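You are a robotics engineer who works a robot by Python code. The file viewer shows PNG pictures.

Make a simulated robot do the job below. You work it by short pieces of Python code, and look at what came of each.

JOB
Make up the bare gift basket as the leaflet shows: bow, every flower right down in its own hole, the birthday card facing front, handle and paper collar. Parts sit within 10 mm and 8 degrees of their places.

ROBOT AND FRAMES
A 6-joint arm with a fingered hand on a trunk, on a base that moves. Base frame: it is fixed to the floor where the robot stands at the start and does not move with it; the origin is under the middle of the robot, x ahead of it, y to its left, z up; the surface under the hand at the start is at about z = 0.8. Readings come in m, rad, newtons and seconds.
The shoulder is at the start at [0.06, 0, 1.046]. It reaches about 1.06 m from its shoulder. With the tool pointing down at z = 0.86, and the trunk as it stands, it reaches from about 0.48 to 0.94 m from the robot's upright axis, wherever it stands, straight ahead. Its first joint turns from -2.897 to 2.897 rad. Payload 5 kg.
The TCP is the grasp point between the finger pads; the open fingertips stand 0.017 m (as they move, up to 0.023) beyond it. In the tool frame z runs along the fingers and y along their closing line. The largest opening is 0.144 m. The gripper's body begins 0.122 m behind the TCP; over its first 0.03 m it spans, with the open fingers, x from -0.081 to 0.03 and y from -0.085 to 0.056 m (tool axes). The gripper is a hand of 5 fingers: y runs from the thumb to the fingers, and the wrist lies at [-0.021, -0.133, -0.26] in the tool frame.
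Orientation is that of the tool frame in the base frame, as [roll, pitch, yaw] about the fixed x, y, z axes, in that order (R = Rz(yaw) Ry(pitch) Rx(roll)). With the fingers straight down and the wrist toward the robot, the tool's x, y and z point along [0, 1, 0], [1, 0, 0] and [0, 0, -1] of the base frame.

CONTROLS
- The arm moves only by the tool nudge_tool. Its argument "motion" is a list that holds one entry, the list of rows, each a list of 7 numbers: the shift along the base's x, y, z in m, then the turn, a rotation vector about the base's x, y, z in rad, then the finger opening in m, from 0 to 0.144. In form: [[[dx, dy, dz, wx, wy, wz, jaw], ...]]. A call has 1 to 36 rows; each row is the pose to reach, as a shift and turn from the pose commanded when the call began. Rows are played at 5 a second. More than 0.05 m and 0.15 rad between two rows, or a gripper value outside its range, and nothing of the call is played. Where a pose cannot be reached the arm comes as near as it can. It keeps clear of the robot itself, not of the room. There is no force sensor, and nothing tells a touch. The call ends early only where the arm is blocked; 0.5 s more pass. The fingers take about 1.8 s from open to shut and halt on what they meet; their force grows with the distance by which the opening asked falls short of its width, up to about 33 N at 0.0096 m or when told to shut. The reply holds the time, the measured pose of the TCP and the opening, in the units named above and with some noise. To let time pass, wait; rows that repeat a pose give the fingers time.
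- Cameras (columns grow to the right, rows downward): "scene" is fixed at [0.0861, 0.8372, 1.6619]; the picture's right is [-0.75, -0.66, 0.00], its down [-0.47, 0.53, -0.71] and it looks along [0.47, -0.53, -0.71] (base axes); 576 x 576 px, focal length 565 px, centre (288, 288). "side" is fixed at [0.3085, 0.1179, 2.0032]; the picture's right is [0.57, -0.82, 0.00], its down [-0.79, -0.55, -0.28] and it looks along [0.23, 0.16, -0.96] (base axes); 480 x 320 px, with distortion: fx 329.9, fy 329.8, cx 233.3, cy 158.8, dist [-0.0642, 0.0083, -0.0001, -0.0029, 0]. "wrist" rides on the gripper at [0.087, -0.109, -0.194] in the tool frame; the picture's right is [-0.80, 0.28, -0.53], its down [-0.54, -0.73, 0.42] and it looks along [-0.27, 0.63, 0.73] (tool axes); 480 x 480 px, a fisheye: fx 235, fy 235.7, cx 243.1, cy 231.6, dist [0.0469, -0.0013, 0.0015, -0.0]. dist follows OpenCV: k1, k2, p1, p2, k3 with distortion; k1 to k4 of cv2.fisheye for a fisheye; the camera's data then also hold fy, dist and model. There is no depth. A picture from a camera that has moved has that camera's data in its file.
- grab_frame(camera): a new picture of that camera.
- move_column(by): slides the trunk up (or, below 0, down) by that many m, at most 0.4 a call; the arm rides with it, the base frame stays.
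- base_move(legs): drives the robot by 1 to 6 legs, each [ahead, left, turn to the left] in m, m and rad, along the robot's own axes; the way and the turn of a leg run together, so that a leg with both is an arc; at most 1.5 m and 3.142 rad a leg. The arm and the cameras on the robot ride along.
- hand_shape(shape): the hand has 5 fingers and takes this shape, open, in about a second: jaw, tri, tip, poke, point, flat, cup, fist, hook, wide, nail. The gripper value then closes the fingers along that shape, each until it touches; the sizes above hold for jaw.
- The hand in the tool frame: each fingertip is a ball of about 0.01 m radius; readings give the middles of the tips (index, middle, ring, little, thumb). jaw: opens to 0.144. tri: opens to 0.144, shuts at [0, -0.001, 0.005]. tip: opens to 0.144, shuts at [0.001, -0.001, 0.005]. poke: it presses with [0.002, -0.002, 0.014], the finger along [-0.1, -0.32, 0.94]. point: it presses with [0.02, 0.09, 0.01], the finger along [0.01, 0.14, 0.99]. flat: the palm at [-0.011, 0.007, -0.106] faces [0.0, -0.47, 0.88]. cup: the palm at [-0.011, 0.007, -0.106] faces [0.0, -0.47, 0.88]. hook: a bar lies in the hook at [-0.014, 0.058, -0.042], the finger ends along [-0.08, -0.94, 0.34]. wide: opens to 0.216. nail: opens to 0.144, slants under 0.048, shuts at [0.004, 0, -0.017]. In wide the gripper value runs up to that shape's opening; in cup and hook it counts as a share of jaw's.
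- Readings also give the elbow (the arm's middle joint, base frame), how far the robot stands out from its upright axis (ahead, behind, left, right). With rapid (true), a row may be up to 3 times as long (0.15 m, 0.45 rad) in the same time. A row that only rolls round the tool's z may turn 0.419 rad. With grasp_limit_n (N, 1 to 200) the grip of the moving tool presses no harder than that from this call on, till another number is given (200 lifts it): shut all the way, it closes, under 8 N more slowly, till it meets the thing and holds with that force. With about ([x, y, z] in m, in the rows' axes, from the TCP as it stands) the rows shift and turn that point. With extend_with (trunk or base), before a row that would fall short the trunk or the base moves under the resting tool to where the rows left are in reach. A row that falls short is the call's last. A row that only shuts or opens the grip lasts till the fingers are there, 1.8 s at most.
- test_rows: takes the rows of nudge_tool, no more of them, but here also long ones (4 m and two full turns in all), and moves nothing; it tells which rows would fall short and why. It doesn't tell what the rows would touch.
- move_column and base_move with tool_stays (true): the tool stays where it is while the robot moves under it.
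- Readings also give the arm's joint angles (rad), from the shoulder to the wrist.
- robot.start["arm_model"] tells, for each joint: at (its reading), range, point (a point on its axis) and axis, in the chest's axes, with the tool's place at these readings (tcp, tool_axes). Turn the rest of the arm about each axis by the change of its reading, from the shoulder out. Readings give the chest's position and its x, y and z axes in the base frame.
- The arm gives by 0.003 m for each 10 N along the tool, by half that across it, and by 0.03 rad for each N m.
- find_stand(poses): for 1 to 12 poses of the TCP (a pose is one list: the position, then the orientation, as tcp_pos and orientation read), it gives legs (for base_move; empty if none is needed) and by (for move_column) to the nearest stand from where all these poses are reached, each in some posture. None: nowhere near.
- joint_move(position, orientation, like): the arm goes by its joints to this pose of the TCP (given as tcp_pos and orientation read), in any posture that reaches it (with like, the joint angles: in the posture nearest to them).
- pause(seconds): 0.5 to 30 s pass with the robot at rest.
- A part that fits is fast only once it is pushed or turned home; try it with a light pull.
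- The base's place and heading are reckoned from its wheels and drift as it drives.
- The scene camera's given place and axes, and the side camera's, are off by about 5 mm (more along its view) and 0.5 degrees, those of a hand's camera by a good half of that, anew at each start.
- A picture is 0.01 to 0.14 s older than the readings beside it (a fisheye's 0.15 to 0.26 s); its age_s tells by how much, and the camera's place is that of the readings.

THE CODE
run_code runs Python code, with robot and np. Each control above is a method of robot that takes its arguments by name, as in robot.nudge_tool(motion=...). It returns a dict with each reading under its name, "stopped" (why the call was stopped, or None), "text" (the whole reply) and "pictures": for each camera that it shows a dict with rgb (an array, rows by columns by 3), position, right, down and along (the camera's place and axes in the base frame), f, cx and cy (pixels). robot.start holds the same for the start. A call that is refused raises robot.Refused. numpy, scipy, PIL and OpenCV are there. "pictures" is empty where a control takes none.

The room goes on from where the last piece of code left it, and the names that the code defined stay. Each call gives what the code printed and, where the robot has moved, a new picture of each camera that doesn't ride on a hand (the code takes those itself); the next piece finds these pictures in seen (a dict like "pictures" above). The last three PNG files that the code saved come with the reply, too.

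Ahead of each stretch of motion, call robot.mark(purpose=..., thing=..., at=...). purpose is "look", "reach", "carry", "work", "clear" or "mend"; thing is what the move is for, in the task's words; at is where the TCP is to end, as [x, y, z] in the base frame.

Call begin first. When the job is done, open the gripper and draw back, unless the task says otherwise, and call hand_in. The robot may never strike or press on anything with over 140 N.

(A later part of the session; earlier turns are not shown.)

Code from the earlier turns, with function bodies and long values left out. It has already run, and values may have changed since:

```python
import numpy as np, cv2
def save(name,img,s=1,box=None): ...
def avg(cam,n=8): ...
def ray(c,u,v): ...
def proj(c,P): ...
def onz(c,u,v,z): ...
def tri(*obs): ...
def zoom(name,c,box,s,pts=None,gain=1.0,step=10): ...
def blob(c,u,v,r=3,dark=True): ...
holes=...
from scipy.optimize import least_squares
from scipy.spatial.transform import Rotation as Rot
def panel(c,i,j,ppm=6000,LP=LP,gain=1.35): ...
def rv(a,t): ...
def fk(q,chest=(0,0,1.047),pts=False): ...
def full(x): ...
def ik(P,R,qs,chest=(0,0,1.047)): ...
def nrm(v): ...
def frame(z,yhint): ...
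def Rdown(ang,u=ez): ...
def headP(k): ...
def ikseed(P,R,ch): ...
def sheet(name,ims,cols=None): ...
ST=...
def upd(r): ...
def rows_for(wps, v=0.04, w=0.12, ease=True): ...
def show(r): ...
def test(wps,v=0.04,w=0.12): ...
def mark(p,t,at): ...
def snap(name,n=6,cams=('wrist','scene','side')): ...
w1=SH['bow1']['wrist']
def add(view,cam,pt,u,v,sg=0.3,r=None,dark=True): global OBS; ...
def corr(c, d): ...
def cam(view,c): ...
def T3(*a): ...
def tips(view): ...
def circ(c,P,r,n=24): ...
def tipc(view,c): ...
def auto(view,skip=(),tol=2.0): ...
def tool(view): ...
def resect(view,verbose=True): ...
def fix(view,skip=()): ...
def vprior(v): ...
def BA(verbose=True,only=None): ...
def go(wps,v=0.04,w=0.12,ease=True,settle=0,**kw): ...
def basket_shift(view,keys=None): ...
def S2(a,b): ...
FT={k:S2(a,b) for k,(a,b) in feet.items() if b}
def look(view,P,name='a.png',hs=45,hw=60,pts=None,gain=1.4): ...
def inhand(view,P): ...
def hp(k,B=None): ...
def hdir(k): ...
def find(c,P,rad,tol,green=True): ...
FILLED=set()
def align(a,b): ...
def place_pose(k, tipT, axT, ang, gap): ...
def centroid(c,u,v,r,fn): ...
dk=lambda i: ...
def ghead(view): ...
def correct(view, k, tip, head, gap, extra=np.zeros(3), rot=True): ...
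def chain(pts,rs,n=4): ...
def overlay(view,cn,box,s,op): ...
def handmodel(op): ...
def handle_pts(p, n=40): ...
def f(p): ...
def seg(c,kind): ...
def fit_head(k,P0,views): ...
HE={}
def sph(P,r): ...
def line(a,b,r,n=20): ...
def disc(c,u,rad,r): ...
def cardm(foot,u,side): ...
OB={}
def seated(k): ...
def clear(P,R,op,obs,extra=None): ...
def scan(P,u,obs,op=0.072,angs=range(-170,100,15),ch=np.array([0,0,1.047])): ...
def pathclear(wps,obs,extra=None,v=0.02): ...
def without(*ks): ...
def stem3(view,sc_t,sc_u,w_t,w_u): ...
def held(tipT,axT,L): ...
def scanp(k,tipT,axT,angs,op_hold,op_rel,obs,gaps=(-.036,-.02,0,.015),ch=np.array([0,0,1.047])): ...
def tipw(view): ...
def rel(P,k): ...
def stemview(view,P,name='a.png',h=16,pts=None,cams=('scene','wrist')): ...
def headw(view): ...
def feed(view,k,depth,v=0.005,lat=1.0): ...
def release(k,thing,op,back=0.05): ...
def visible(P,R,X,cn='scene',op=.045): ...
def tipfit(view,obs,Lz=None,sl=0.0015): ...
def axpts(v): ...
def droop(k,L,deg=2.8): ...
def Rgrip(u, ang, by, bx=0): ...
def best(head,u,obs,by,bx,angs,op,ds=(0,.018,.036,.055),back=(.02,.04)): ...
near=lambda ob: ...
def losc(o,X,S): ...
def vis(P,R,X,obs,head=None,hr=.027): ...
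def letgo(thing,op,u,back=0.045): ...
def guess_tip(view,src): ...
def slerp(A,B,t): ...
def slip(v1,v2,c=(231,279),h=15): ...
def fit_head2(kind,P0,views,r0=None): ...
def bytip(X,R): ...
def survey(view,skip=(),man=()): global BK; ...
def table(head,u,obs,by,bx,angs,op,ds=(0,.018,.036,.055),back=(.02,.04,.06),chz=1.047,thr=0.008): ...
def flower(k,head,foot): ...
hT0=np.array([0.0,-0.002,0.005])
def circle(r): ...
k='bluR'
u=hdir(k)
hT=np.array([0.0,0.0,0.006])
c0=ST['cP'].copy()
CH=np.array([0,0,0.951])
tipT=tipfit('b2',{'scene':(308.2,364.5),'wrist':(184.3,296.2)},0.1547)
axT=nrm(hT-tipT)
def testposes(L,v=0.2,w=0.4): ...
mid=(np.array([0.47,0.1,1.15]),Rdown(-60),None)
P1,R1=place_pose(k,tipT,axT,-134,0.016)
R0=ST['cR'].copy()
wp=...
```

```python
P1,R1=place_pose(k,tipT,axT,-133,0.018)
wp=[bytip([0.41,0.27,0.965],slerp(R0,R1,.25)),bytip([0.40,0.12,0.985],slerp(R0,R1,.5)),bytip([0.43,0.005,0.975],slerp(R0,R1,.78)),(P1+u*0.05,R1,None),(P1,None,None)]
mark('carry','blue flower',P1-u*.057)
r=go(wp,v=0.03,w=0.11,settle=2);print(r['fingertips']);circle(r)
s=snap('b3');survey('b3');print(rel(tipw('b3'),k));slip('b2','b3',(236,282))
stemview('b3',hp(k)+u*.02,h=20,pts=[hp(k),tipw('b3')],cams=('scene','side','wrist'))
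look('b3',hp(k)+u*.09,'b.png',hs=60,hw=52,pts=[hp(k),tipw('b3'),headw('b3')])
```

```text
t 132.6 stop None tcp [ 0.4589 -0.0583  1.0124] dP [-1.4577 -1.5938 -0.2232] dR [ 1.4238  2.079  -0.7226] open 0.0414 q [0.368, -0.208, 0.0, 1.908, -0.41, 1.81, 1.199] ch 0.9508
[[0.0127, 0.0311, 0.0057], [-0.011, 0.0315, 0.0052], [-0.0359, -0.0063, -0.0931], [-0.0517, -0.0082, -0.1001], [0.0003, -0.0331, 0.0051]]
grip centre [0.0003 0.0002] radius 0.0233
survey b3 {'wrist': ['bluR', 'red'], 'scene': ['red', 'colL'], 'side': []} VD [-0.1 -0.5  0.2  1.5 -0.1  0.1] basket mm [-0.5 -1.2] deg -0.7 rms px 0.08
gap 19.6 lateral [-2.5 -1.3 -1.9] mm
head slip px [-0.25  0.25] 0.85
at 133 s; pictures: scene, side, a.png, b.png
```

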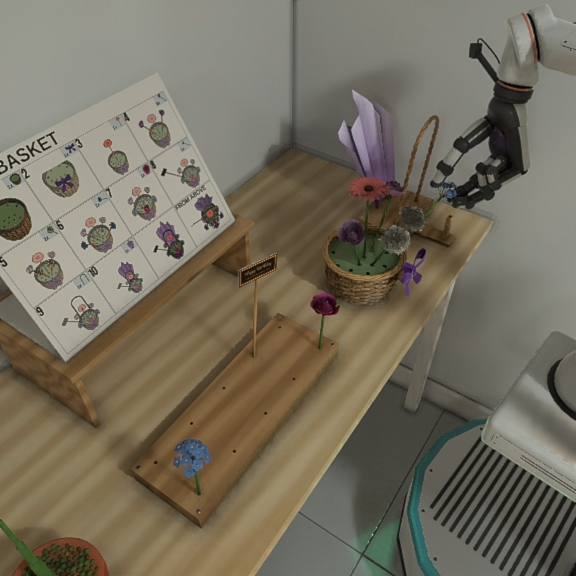

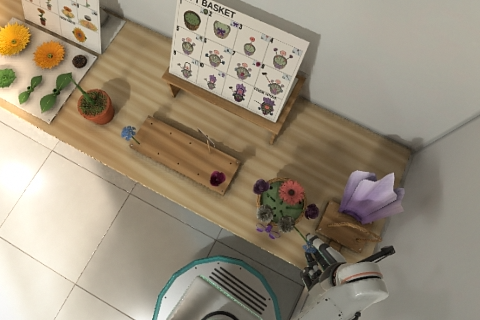

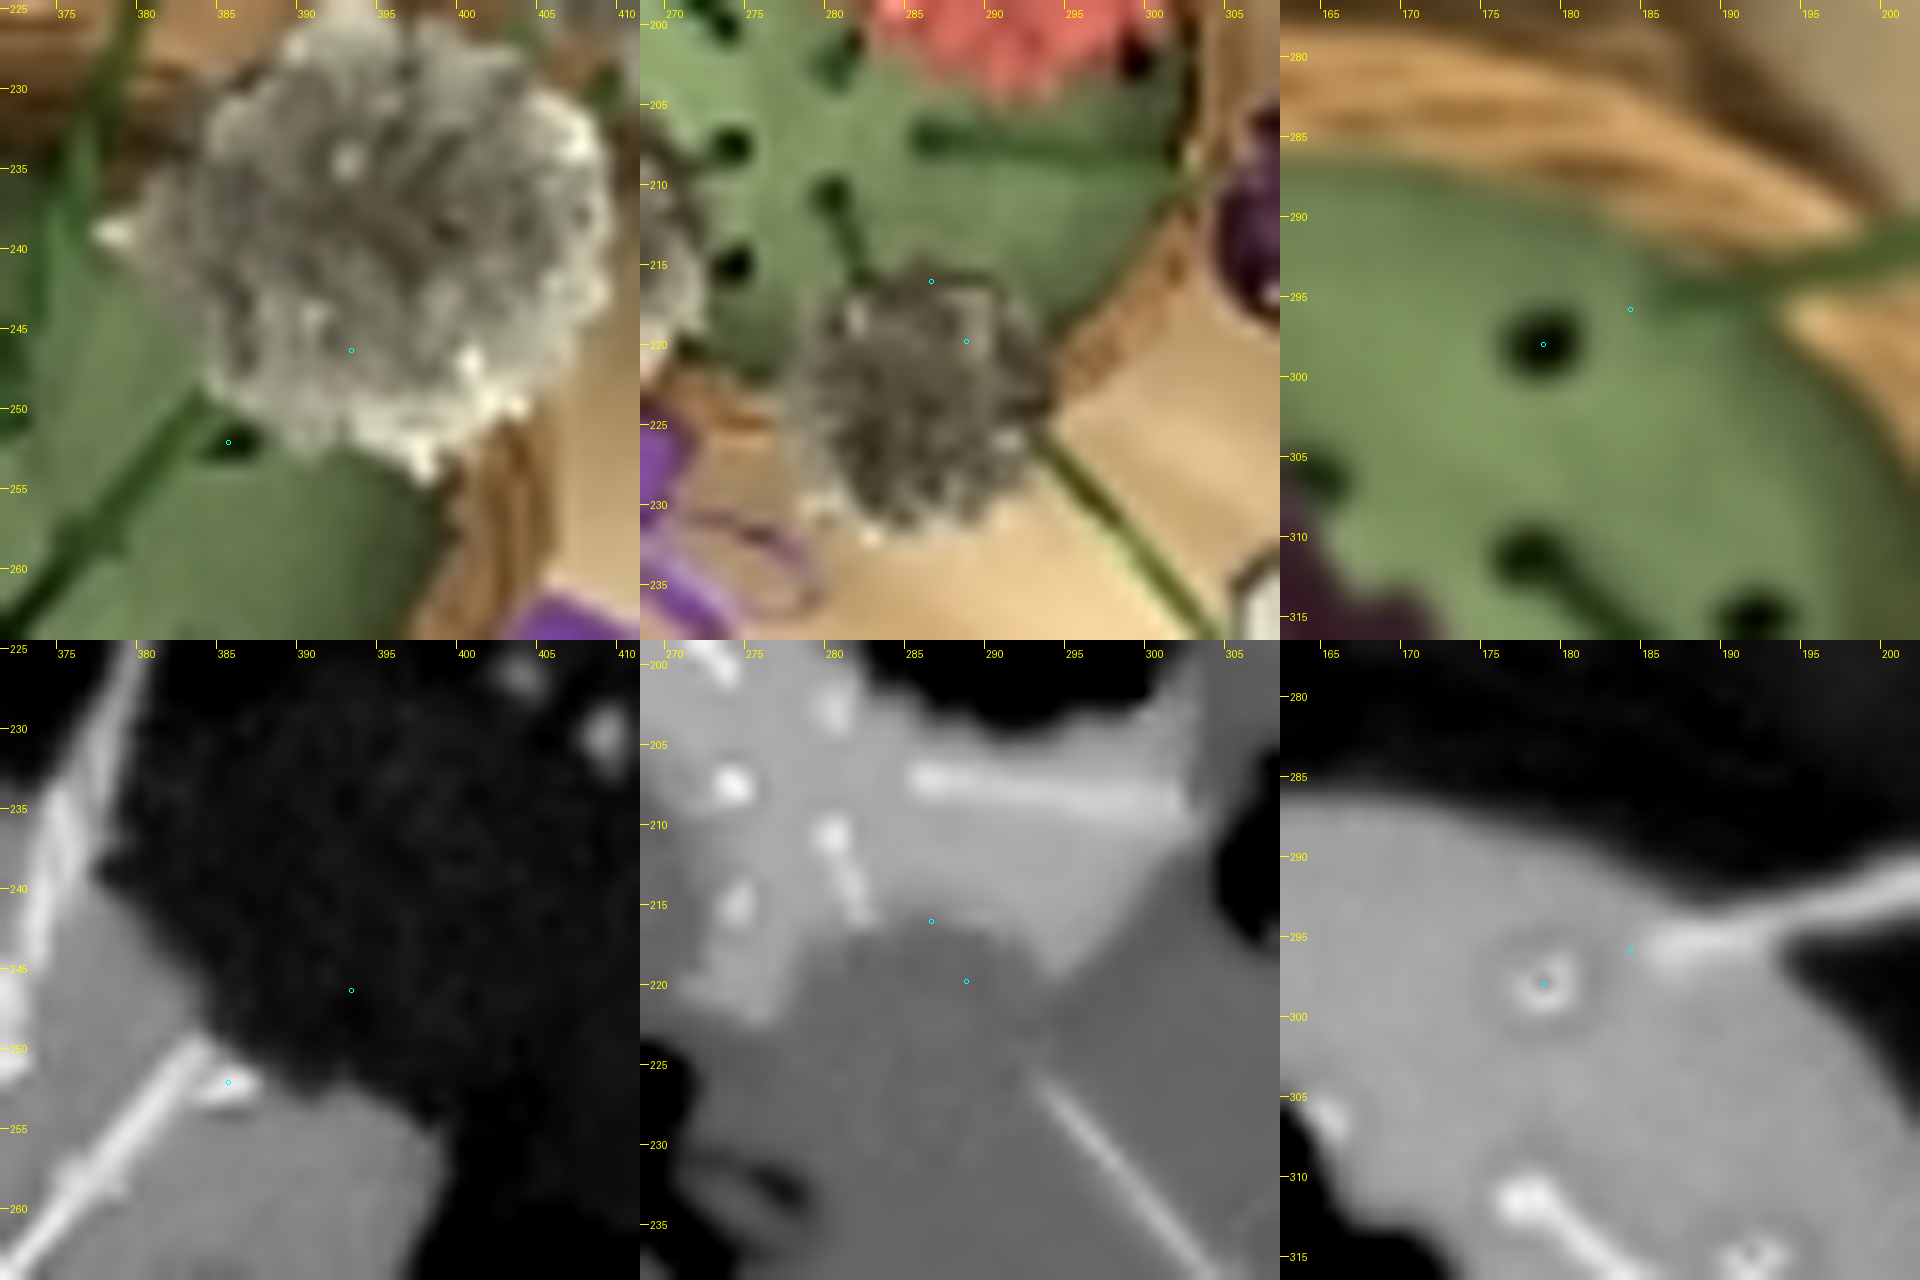

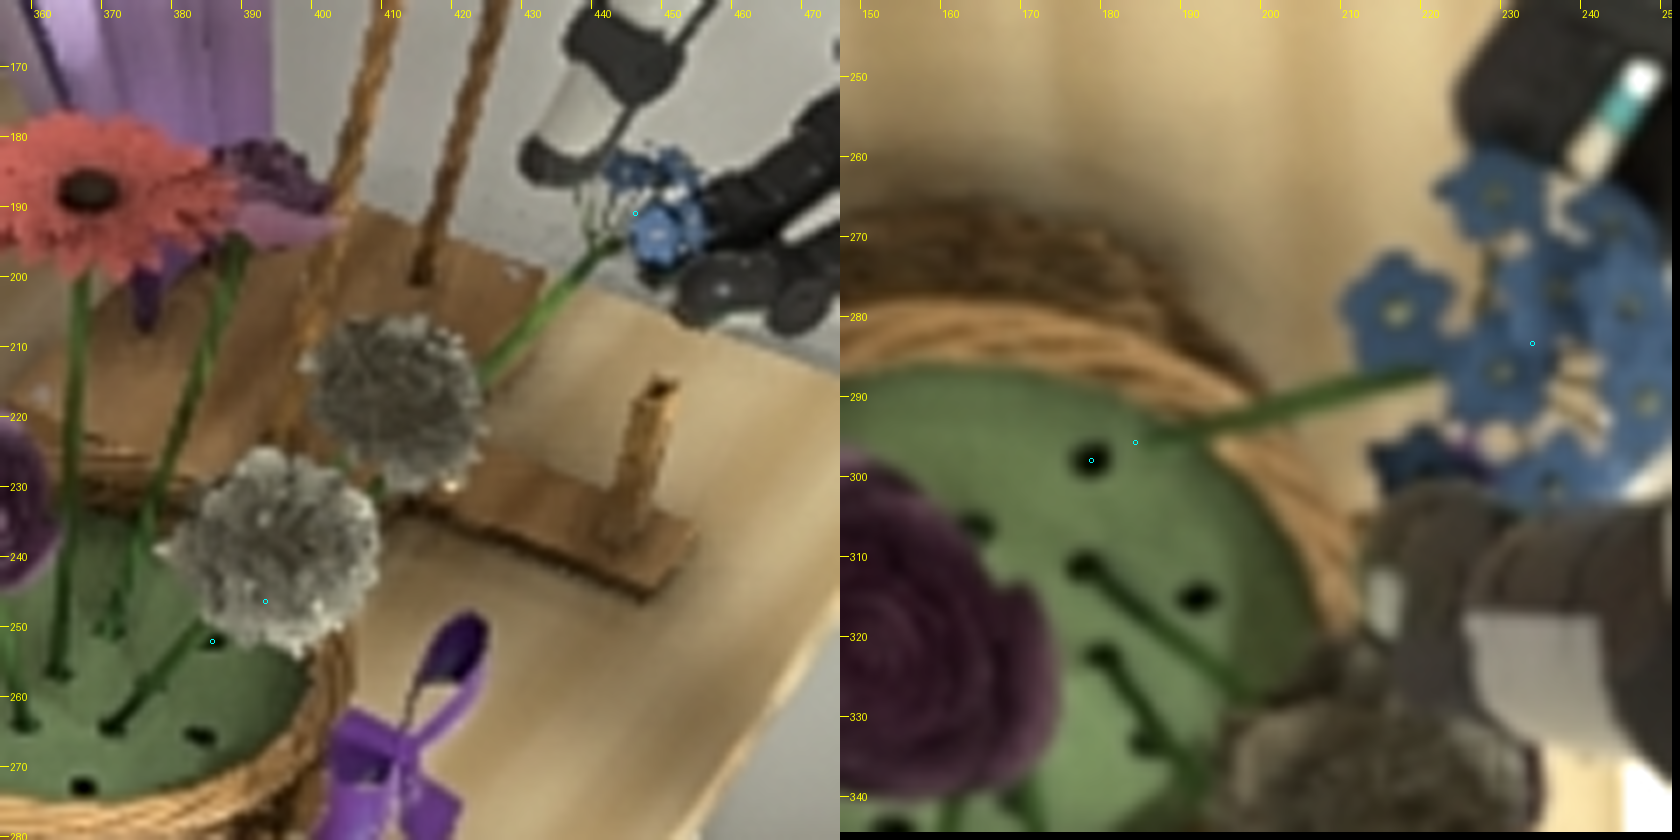

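```python
def stemfit(view,tipobs,lineobs,Lz,sl=0.002):
    global tipT,hT,axT
    p,R=tool(view);H0=p+R@hT
    def f(x):
        X,H=x[:3],x[3:];r_=[(proj(cam(view,c),X)-np.array(q))/.3 for c,q in tipobs.items()]
        r_.append([(np.linalg.norm(X-H)-Lz)/sl]);r_.append((H-H0)/.002)
        for c,qs in lineobs.items():
            C=cam(view,c);pl=proj(C,np.linspace(X,H,60))
            for q in qs:
                i=int(np.clip(np.argmin(np.linalg.norm(pl-q,axis=1)),0,58));t=nrm(pl[i+1]-pl[i]);d=np.array(q)-pl[i];r_.append([(t[0]*d[1]-t[1]*d[0])/.5])
        return np.concatenate(r_)
    s=least_squares(f,np.r_[p+R@tipT,H0],x_scale=.001);tipT=R.T@(s.x[:3]-p);hT=R.T@(s.x[3:]-p);axT=nrm(hT-tipT)
    print('tip',tipT,'head',hT,'L',np.linalg.norm(hT-tipT).round(4),'res',s.fun.round(1),rel(s.x[:3],k))
stemfit('b3',{'wrist':(186.4,295.8)},{'side':[(293.8,226.7),(298.7,232.2),(303.5,237.7)],'scene':[(409.3,230.3),(424,213.3),(438,198.5)],'wrist':[(200,292.2),(215,288.3)]},0.153)
P2,R2=correct('b3',k,tipw('b3'),headw('b3'),0.004)
r=go([(P2,R2,None)],v=0.006,settle=2);print(r['fingertips'])
s=snap('b4');survey('b4',skip=[k]);print(rel(tipw('b4'),k));slip('b3','b4',(236,282))
stemview('b4',hp(k)+u*.012,pts=axpts('b4'),cams=('scene','wrist'))
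```

```text
tip [0.005  0.0172 0.1562] head [ 0.0019 -0.0015  0.0052] L 0.1521 res [-0.3  0.  -0.4  1.  -0.3  0.7  0.1  0.2  0.4 -0.5 -1.2  0.  -0.2 -0.1] gap 20.2 lateral [-5.3 -0.7 -2.7] mm
t 133.9 stop None tcp [ 0.464  -0.0468  1.0004] dP [-1.1898 -0.7492 -0.7549] dR [ 0.825  -0.7282  0.5682] open 0.0414 q [0.34, -0.236, 0.0, 1.965, -0.354, 1.717, 1.281] ch 0.9508
[[0.0127, 0.0311, 0.0057], [-0.011, 0.0315, 0.0052], [-0.0359, -0.0063, -0.0931], [-0.0517, -0.0082, -0.1001], [0.0003, -0.0331, 0.0051]]
survey b4 {'wrist': ['red'], 'scene': ['red', 'colL'], 'side': []} VD [ 0.7 -0.1  0.2  0.5  1.7 -0.5] basket mm [-0.4 -1.3] deg -0.6 rms px 0.04
gap 3.8 lateral [0.7 0.4 0.6] mm
head slip px [0. 0.] 0.89
at 134 s; pictures: scene, side, a.png
```

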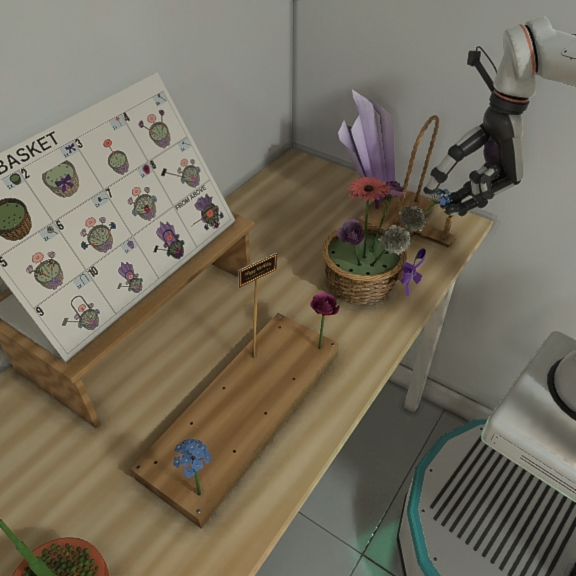

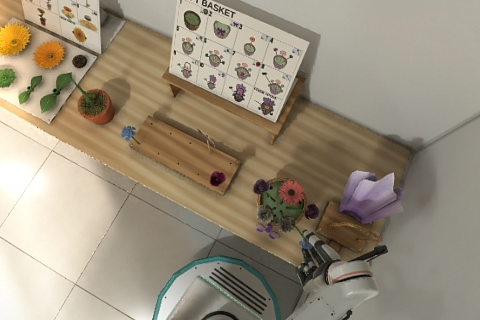

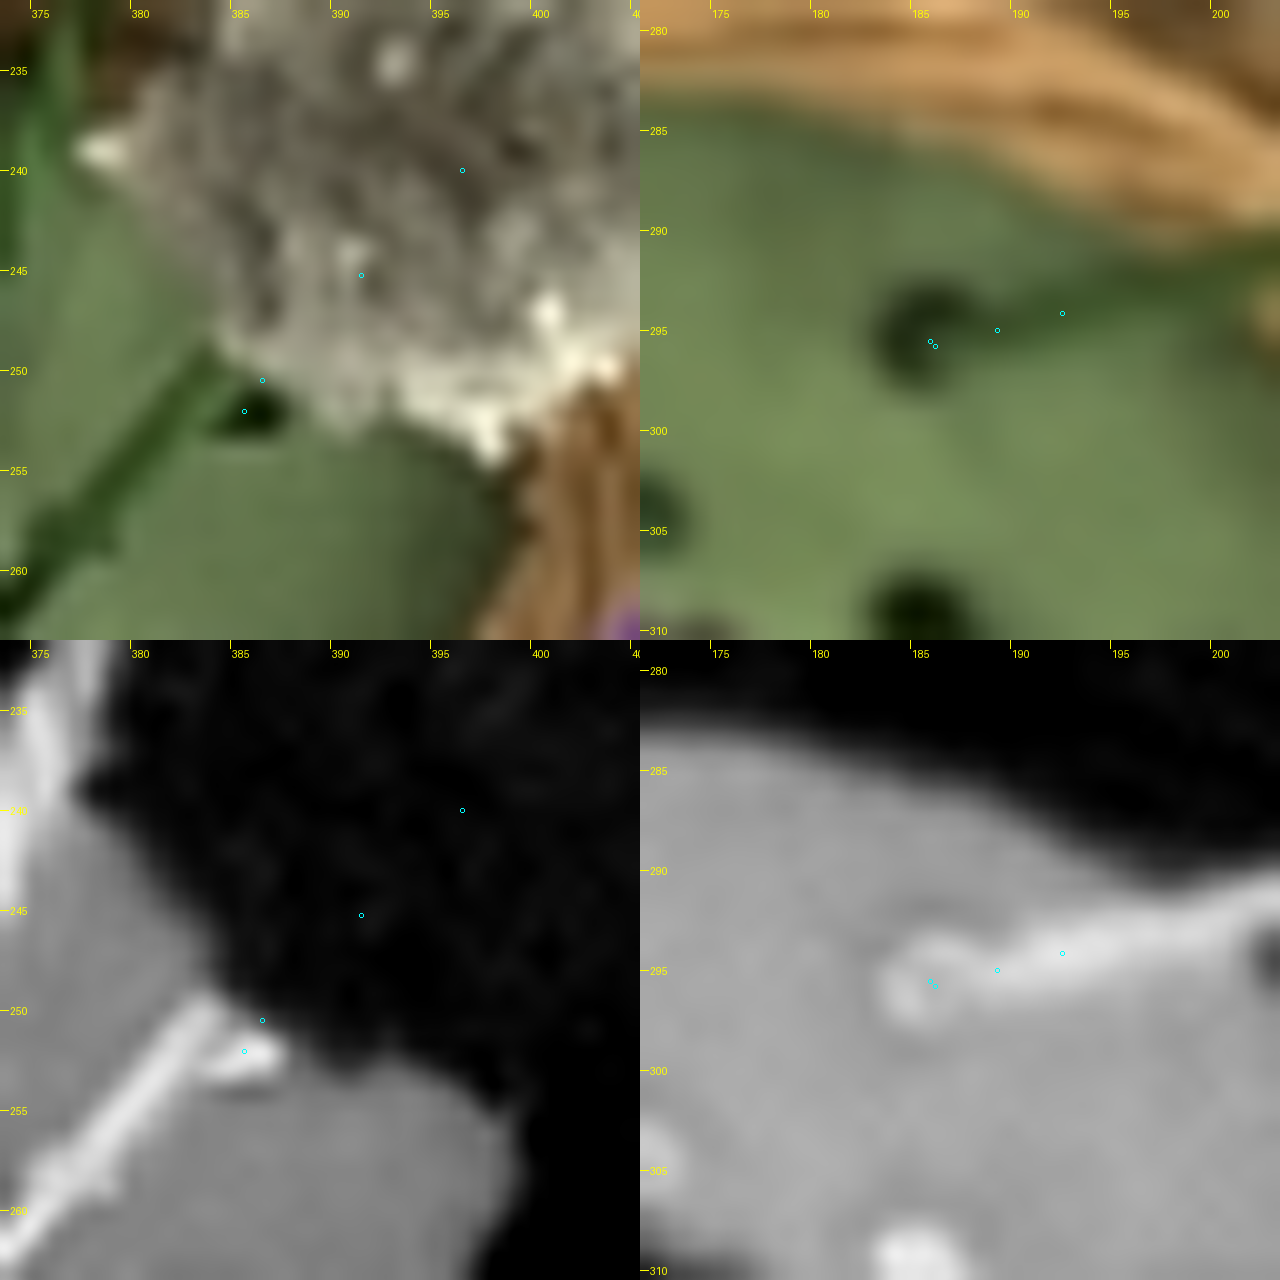

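```python
mark('work','blue flower',ST['cP']-u*.043)
r=feed('b4',k,0.018,lat=0.7);print(r['fingertips'])
s=snap('b5');survey('b5',skip=[k]);print(rel(tipw('b5'),k));sl=slip('b4','b5',(236,282));v_='b5'
if sl<1.1:
    r=feed('b5',k,0.040,lat=0);print(r['fingertips'])
    s=snap('b6');survey('b6',skip=[k]);print(rel(tipw('b6'),k),rel(headw('b6'),k));slip('b5','b6',(236,282));v_='b6'
look(v_,hp(k)+u*.07,hs=42,hw=52,pts=[hp(k),tipw(v_),headw(v_)])
```

```text
t 135.5 stop None tcp [ 0.4715 -0.0348  0.9834] dP [-0.3753 -0.1432 -0.416 ] dR [ 1.3858  0.0991 -0.4324] open 0.0414 q [0.305, -0.222, 0.0, 1.993, -0.325, 1.653, 1.335] ch 0.9508
[[0.0127, 0.0311, 0.0057], [-0.011, 0.0315, 0.0052], [-0.0359, -0.0063, -0.0931], [-0.0517, -0.0082, -0.1001], [0.0003, -0.0331, 0.0051]]
survey b5 {'wrist': [], 'scene': ['red', 'colL'], 'side': []} VD [0. 0. 0. 0. 0. 0.] basket mm [-0.5 -1.3] deg -0.5 rms px 0.02
gap -18.7 lateral [1.7 0.2 0.8] mm
head slip px [ 0.   -0.25] 0.81
t 137.0 stop None tcp [ 0.4786 -0.0234  0.9684] dP [-0.3008 -0.1644  1.1357] dR [ 1.3858  0.0991 -0.4324] open 0.0414 q [0.269, -0.204, 0.0, 2.018, -0.298, 1.593, 1.389] ch 0.9508
[[0.0127, 0.0311, 0.0057], [-0.011, 0.0315, 0.0052], [-0.0359, -0.0063, -0.0931], [-0.0517, -0.0082, -0.1001], [0.0003, -0.0331, 0.0051]]
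survey b6 {'wrist': [], 'scene': ['red', 'colL'], 'side': []} VD [0. 0. 0. 0. 0. 0.] basket mm [-0.4 -1.3] deg -0.5 rms px 0.01
gap -40.2 lateral [ 1.9 -0.4  0.5] mm gap 111.9 lateral [ 1.3 -0.1  0.5] mm
head slip px [0. 0.] 0.82
at 137 s; pictures: scene, side, a.png
```

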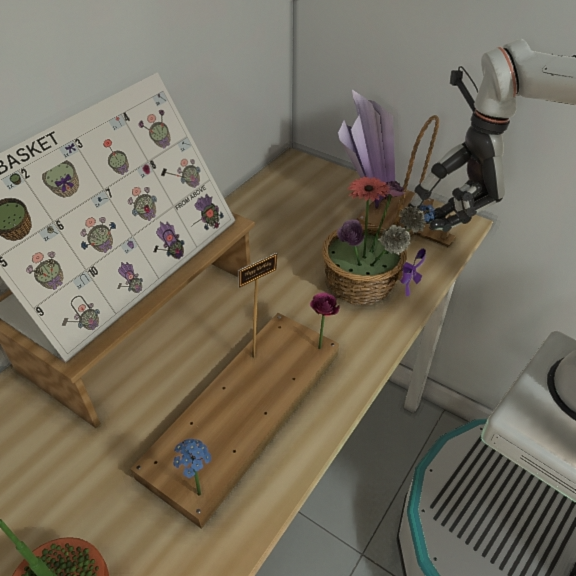

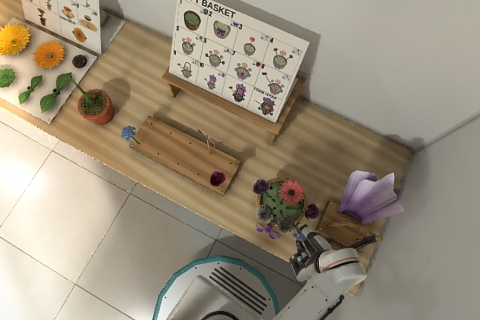

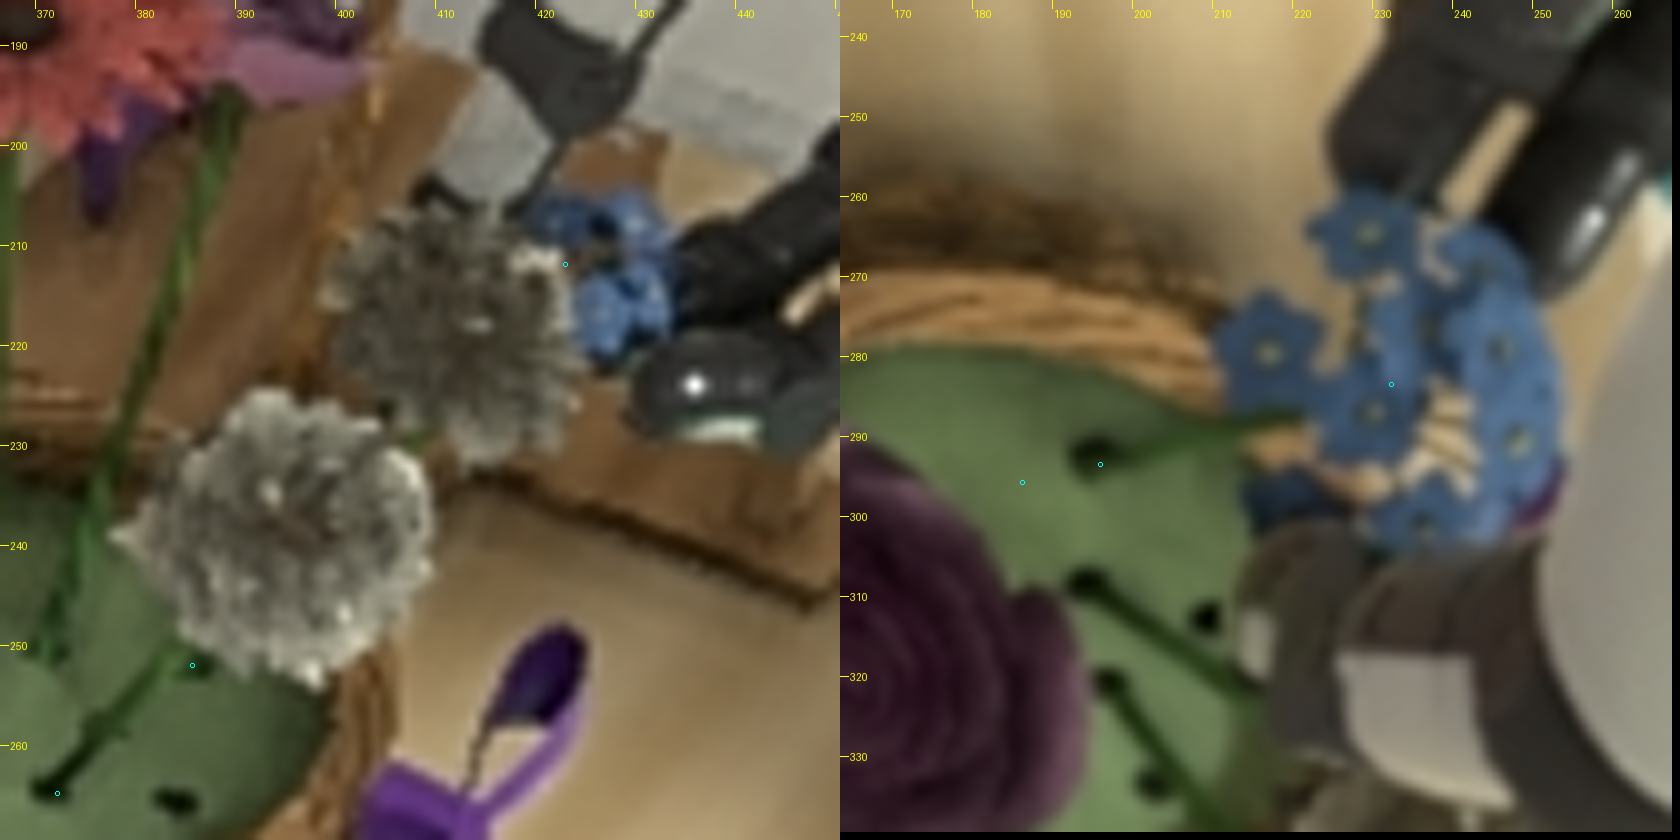

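```python
import inspect
mark('work','blue flower',ST['cP']-hdir(k)*0.006)
feed('b6',k,0.046,v=0.003,lat=0)
snap('b7');print('lag',(ST['P']-ST['cP'])@hdir(k));slip('b6','b7',(236,282));print(rel(tipw('b7'),k))
look('b7',headw('b7'))
```

```text
t 137.9 stop None tcp [ 0.481  -0.0204  0.9621] dP [ 0.1947 -0.2637 -0.6741] dR [ 1.3858  0.0991 -0.4324] open 0.0414 q [0.262, -0.199, 0.0, 2.025, -0.29, 1.576, 1.4] ch 0.9508
lag -0.000446536774526204
head slip px [0. 0.] 0.98
gap -46.0 lateral [ 1.2 -0.4  0.3] mm
at 138 s; pictures: scene, side, a.png
```

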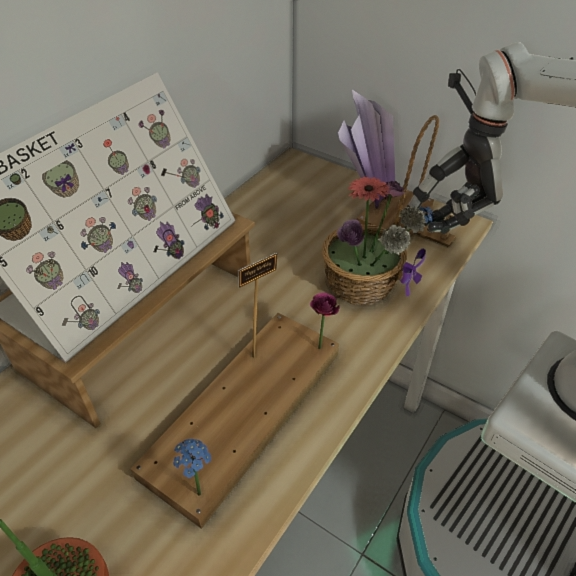

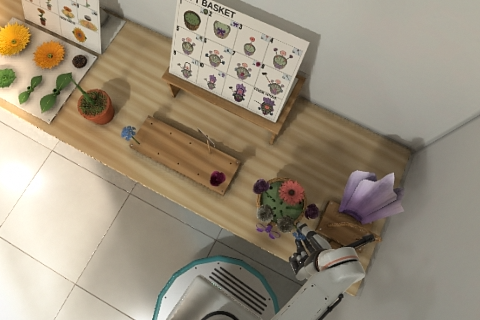

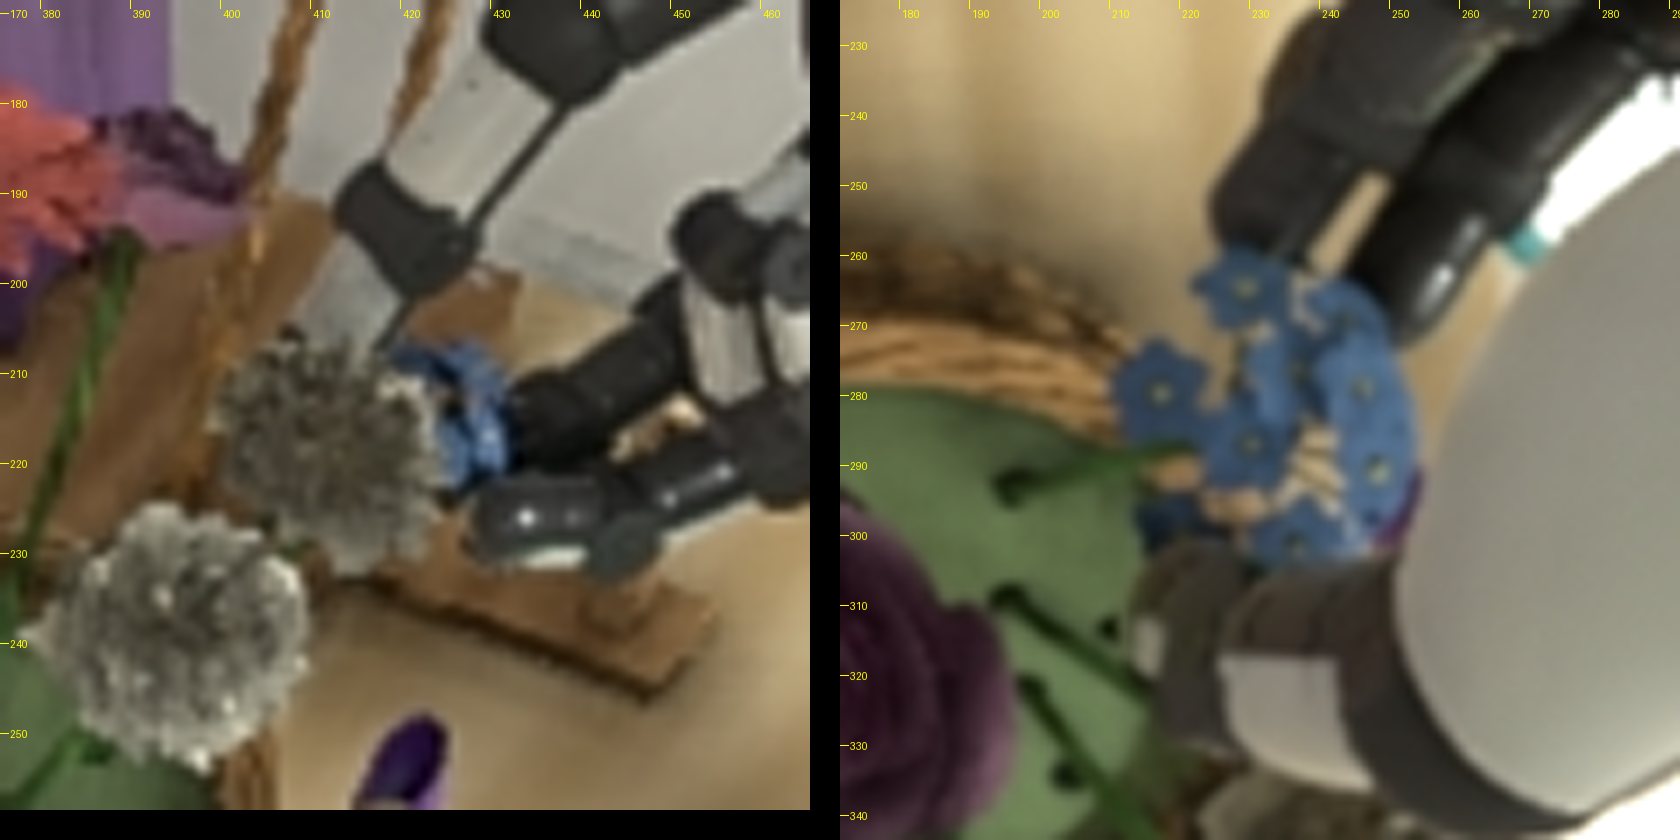

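```python
survey('b7')
mark('work','blue flower',ST['cP']-hdir(k)*0.006)
feed('b7',k,0.052,v=0.003,lat=0)
snap('b8');print('lag',(ST['P']-ST['cP'])@hdir(k));slip('b7','b8',(236,282));survey('b8');print(rel(tipw('b8'),k))
look('b8',headw('b8'))
```

```text
survey b7 {'wrist': [], 'scene': ['red', 'colL'], 'side': []} VD [0. 0. 0. 0. 0. 0.] basket mm [-0.4 -1.2] deg -0.5 rms px 0.0
t 139.0 stop None tcp [ 0.4824 -0.0192  0.9606] dP [-0.3919 -2.2954  2.5085] dR [ 1.3516 -3.506  -2.5428] open 0.0414 q [0.255, -0.197, 0.0, 2.03, -0.286, 1.564, 1.41] ch 0.9508
lag 0.0033093026837397654
head slip px [ 0.5 -0.5] 0.95
survey b8 {'wrist': [], 'scene': ['red', 'colL'], 'side': []} VD [0. 0. 0. 0. 0. 0.] basket mm [0.5 0. ] deg -0.4 rms px 0.09
gap -48.2 lateral [1.1 0.1 0.5] mm
at 139 s; pictures: scene, side, a.png
```

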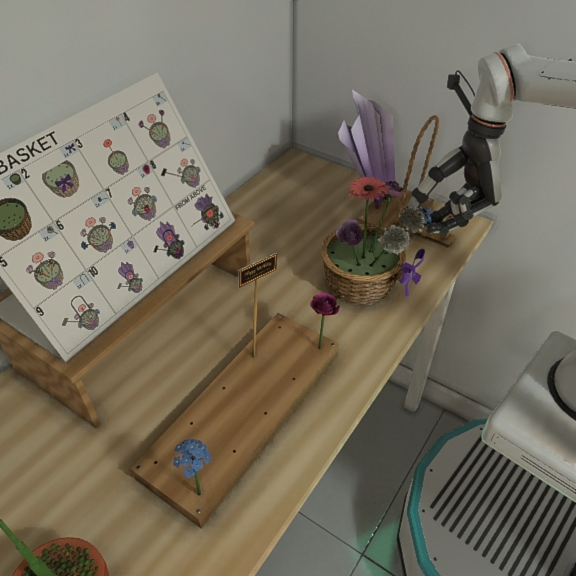

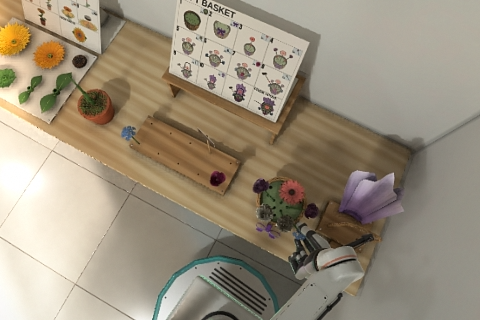

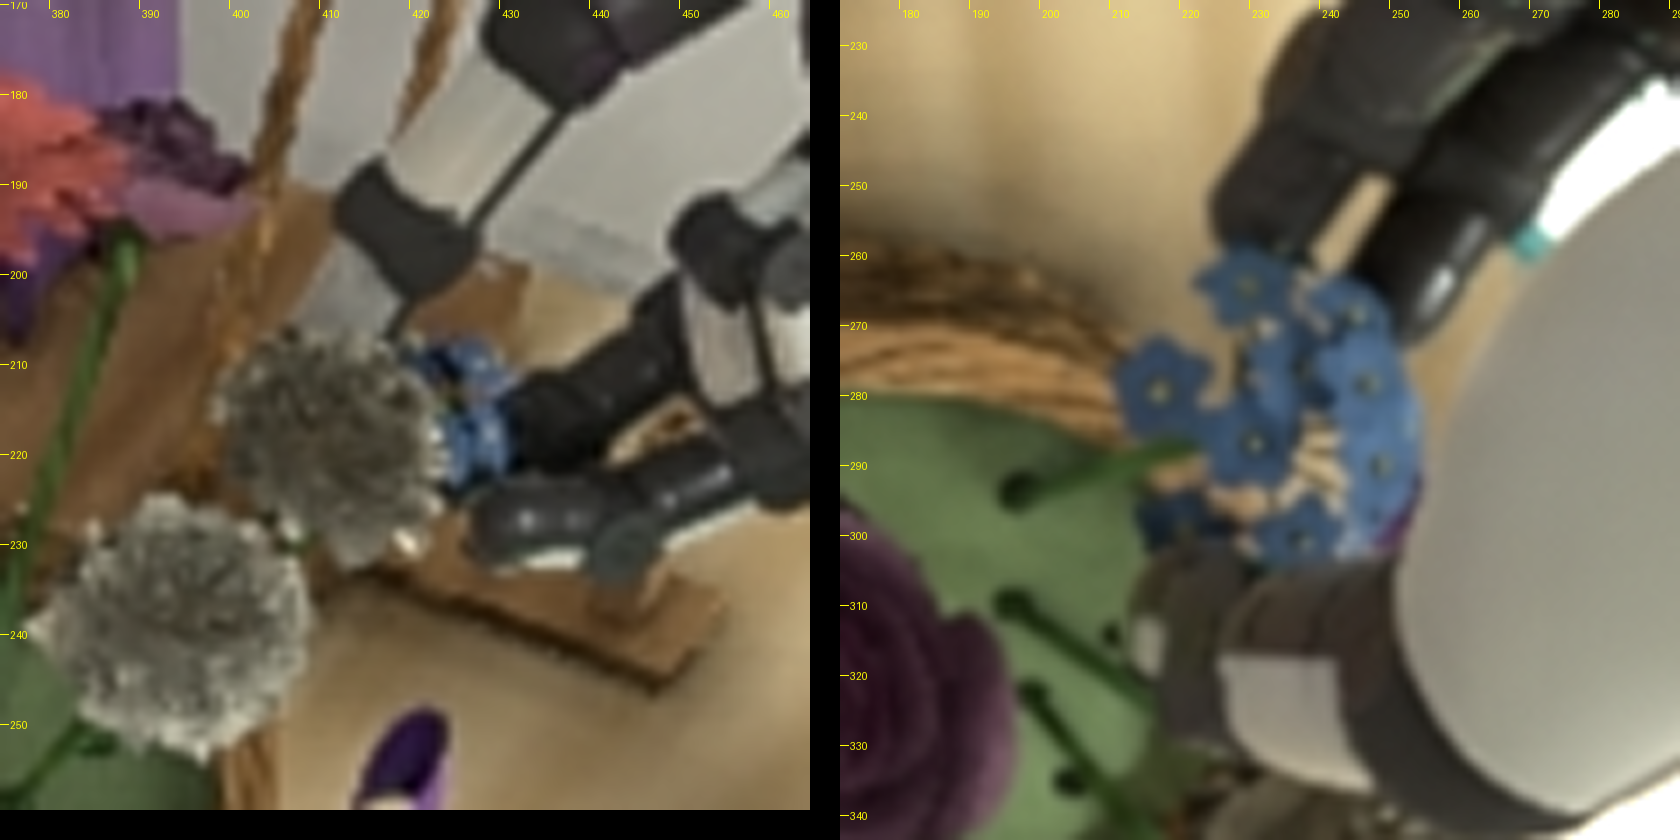

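```python
for kk in holes: print(kk, np.degrees(np.arccos(hdir(kk)[2])).round(1), hp(kk), (0.035/hdir(kk)[2]).round(4))
print(OB.keys())
```

```text
gerb 0.0 [0.5446 0.0809 0.876 ] 0.035
purL 22.8 [0.5389 0.1056 0.8759] 0.038
purR 22.7 [0.5446 0.0558 0.8764] 0.0379
carL 24.4 [0.5189 0.09   0.8759] 0.0384
carR 24.4 [0.5216 0.0664 0.8764] 0.0384
bluL 39.2 [0.5102 0.1157 0.8761] 0.0451
bluR 39.0 [0.5192 0.0395 0.8764] 0.045
red 38.1 [0.4978 0.0755 0.8757] 0.0445
card 39.6 [0.5413 0.1305 0.8763] 0.0454
hanL 0.0 [0.57   0.1398 0.8764] 0.035
hanR 0.0 [0.5827 0.0298 0.8769] 0.035
colL 0.0 [0.6018 0.112  0.8768] 0.035
colR 0.0 [0.6072 0.0642 0.8769] 0.035
dict_keys(['handle', 'collar', 'rbluA', 'rred', 'rcard', 'rim', 'bow', 'gerb', 'purR', 'leaf', 'purL', 'carL', 'carR'])
at 139 s; pictures: none, as the robot has not moved
```

```python
FILLED.add('bluR');OB['bluR']=flower('bluR',droop('bluR',.107,3.3),hp('bluR'))
print(ST['cR'],ST['r']['joint angles'] if 'joint angles' in ST['r'] else ST['r'].keys())
zt=ST['cR'][:,2];print('z',zt,'u',hdir('bluR'))
uA=nrm(HE['bluA']-FT['bluA']);print(uA,hT0)
RA=Rgrip(uA,40,0,0);PA=HE['bluA']+[0,0,.002]-RA@np.array([0,-.002,.005]);print(PA,RA)
print(Rot.from_matrix(RA@ST['cR'].T).as_rotvec())
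c0=ST['cP']+hdir('bluR')*.003;R0=ST['cR']
w1=(c0-zt*0.05,None,None);w2=(c0-zt*0.085+[0,0,.06],slerp(R0,RA,.1),None);w3=(np.array([.43,.10,1.16]),slerp(R0,RA,.45),0.068);w4=(np.array([.43,.42,1.14]),slerp(R0,RA,.85),None);w5=(PA+uA*0.075,RA,None)
wps=[w1,w2,w3,w4,w5]
j=ST['jaw'];ST['jaw']=0.058
pathclear(wps,without('bluR'));pathclear(wps,OB);test(wps);ST['jaw']=j
```

```text
[[ 0.8264 -0.4235  0.371 ]
 [-0.5601 -0.5516  0.6181]
 [-0.0571 -0.7186 -0.6931]] [0.255, -0.197, 0.0, 2.03, -0.286, 1.564, 1.41]
z [ 0.371   0.6181 -0.6931] u [-0.3283 -0.5371  0.777 ]
Traceback (most recent call last):
  File "code98", line 4, in <module>
    uA=nrm(HE['bluA']-FT['bluA']);print(uA,hT0)
           ~~~~~~~~~~^~~~~~~~~~~
ValueError: operands could not be broadcast together with shapes (5,) (3,)
at 139 s; pictures: none, as the robot has not moved
```

```python
HA=HE['bluA'][:3];uA=nrm(HA-FT['bluA']);print(uA,hT0,HE['bluA'],HE['red'])
RA=Rgrip(uA,40,0,0);PA=HA+[0,0,.002]-RA@np.array([0,-.002,.005]);print(PA,RA)
print(Rot.from_matrix(RA@ST['cR'].T).as_rotvec())
c0=ST['cP']+hdir('bluR')*.003;R0=ST['cR']
w1=(c0-zt*0.05,None,None);w2=(c0-zt*0.085+[0,0,.06],slerp(R0,RA,.1),None);w3=(np.array([.43,.10,1.16]),slerp(R0,RA,.45),0.068);w4=(np.array([.43,.42,1.14]),slerp(R0,RA,.85),None);w5=(PA+uA*0.075,RA,None)
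wps=[w1,w2,w3,w4,w5]
j=ST['jaw'];ST['jaw']=0.058
pathclear(wps,without('bluR'));pathclear(wps,OB);test(wps);ST['jaw']=j
```

```text
[-0.0593 -0.0028  0.9982] [ 0.    -0.002  0.005] [0.4347 0.6366 0.9537 0.0226 0.0163] [ 0.4794  0.296   0.954   0.0245 -0.0083]
[0.4358 0.6381 0.9608] [[-0.7325  0.6782  0.0593]
 [ 0.6795  0.7337  0.0028]
 [-0.0416  0.0423 -0.9982]]
[-0.7605 -0.9911  2.775 ]
min clearance 0.0123 carR at 0 / 58 [ 0.4754 -0.0291  0.972 ]
min clearance 0.0047 bluR at 0 / 58 [ 0.4754 -0.0291  0.972 ]
30 every row is in reach
fingertips at the last pose, as now bent (base frame): [[0.444, 0.669, 1.03], [0.462, 0.651, 1.032], [0.448, 0.608, 1.129], [0.457, 0.596, 1.137], [0.409, 0.613, 1.029]]
at 139 s; pictures: scene, side
```

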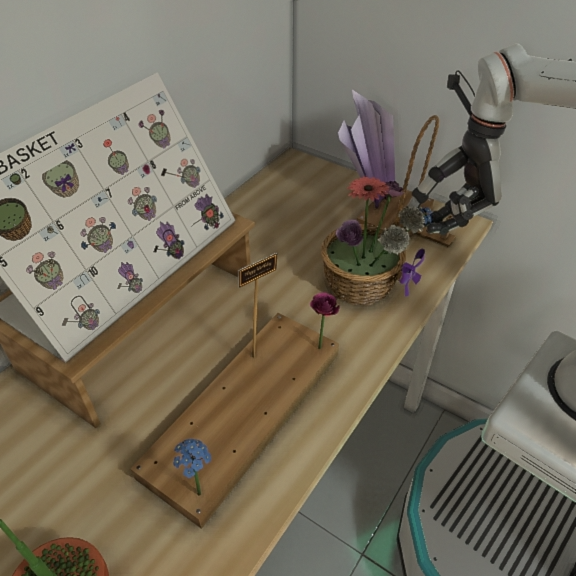

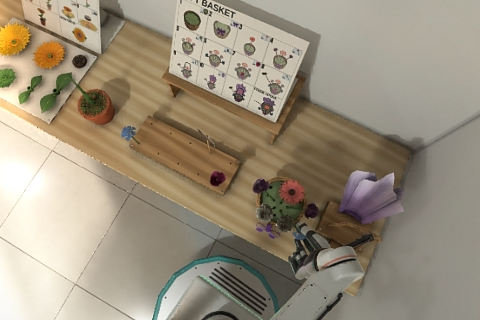

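```python
letgo('blue flower',0.058,-zt)
mark('clear','blue flower',w1[0]);go([w1],v=0.025,ease=False)
mark('reach','second blue flower',PA);go([w2,w3,w4,w5],v=0.045,w=0.14,settle=2)
snap('c1');look('c1',HA,pts=[HA]);survey('c1')
save_=zoom('b.png',cam('c1','scene'),(310,160,460,310),6,None,1.4,10)
```

```text
t 140.5 stop None tcp [ 0.4826 -0.017   0.9581] dP [-0.1919 -0.0954  0.0085] dR [1.1199 1.4876 0.6251] open 0.0576 q [0.25, -0.195, 0.0, 2.032, -0.283, 1.559, 1.415] ch 0.9508
t 141.6 stop None tcp [ 0.4616 -0.05    0.9954] dP [-1.6568 -0.5801  0.3245] dR [ 1.6504 -1.2898 -1.4889] open 0.0575 q [0.351, -0.236, 0.0, 1.977, -0.347, 1.702, 1.274] ch 0.9508
t 147.8 stop None tcp [0.4304 0.6371 1.0354] dP [-0.9398 -0.7915 -0.236 ] dR [-4.4497  2.2404 -1.9122] open 0.0665 q [-1.08, 0.429, 0.0, 1.148, -0.534, 1.07, 0.04] ch 0.951
survey c1 {'wrist': [], 'scene': [], 'side': []} VD [0. 0. 0. 0. 0. 0.] basket mm [0.5 0. ] deg -0.4 rms px None
at 148 s; pictures: scene, side, a.png, b.png
```

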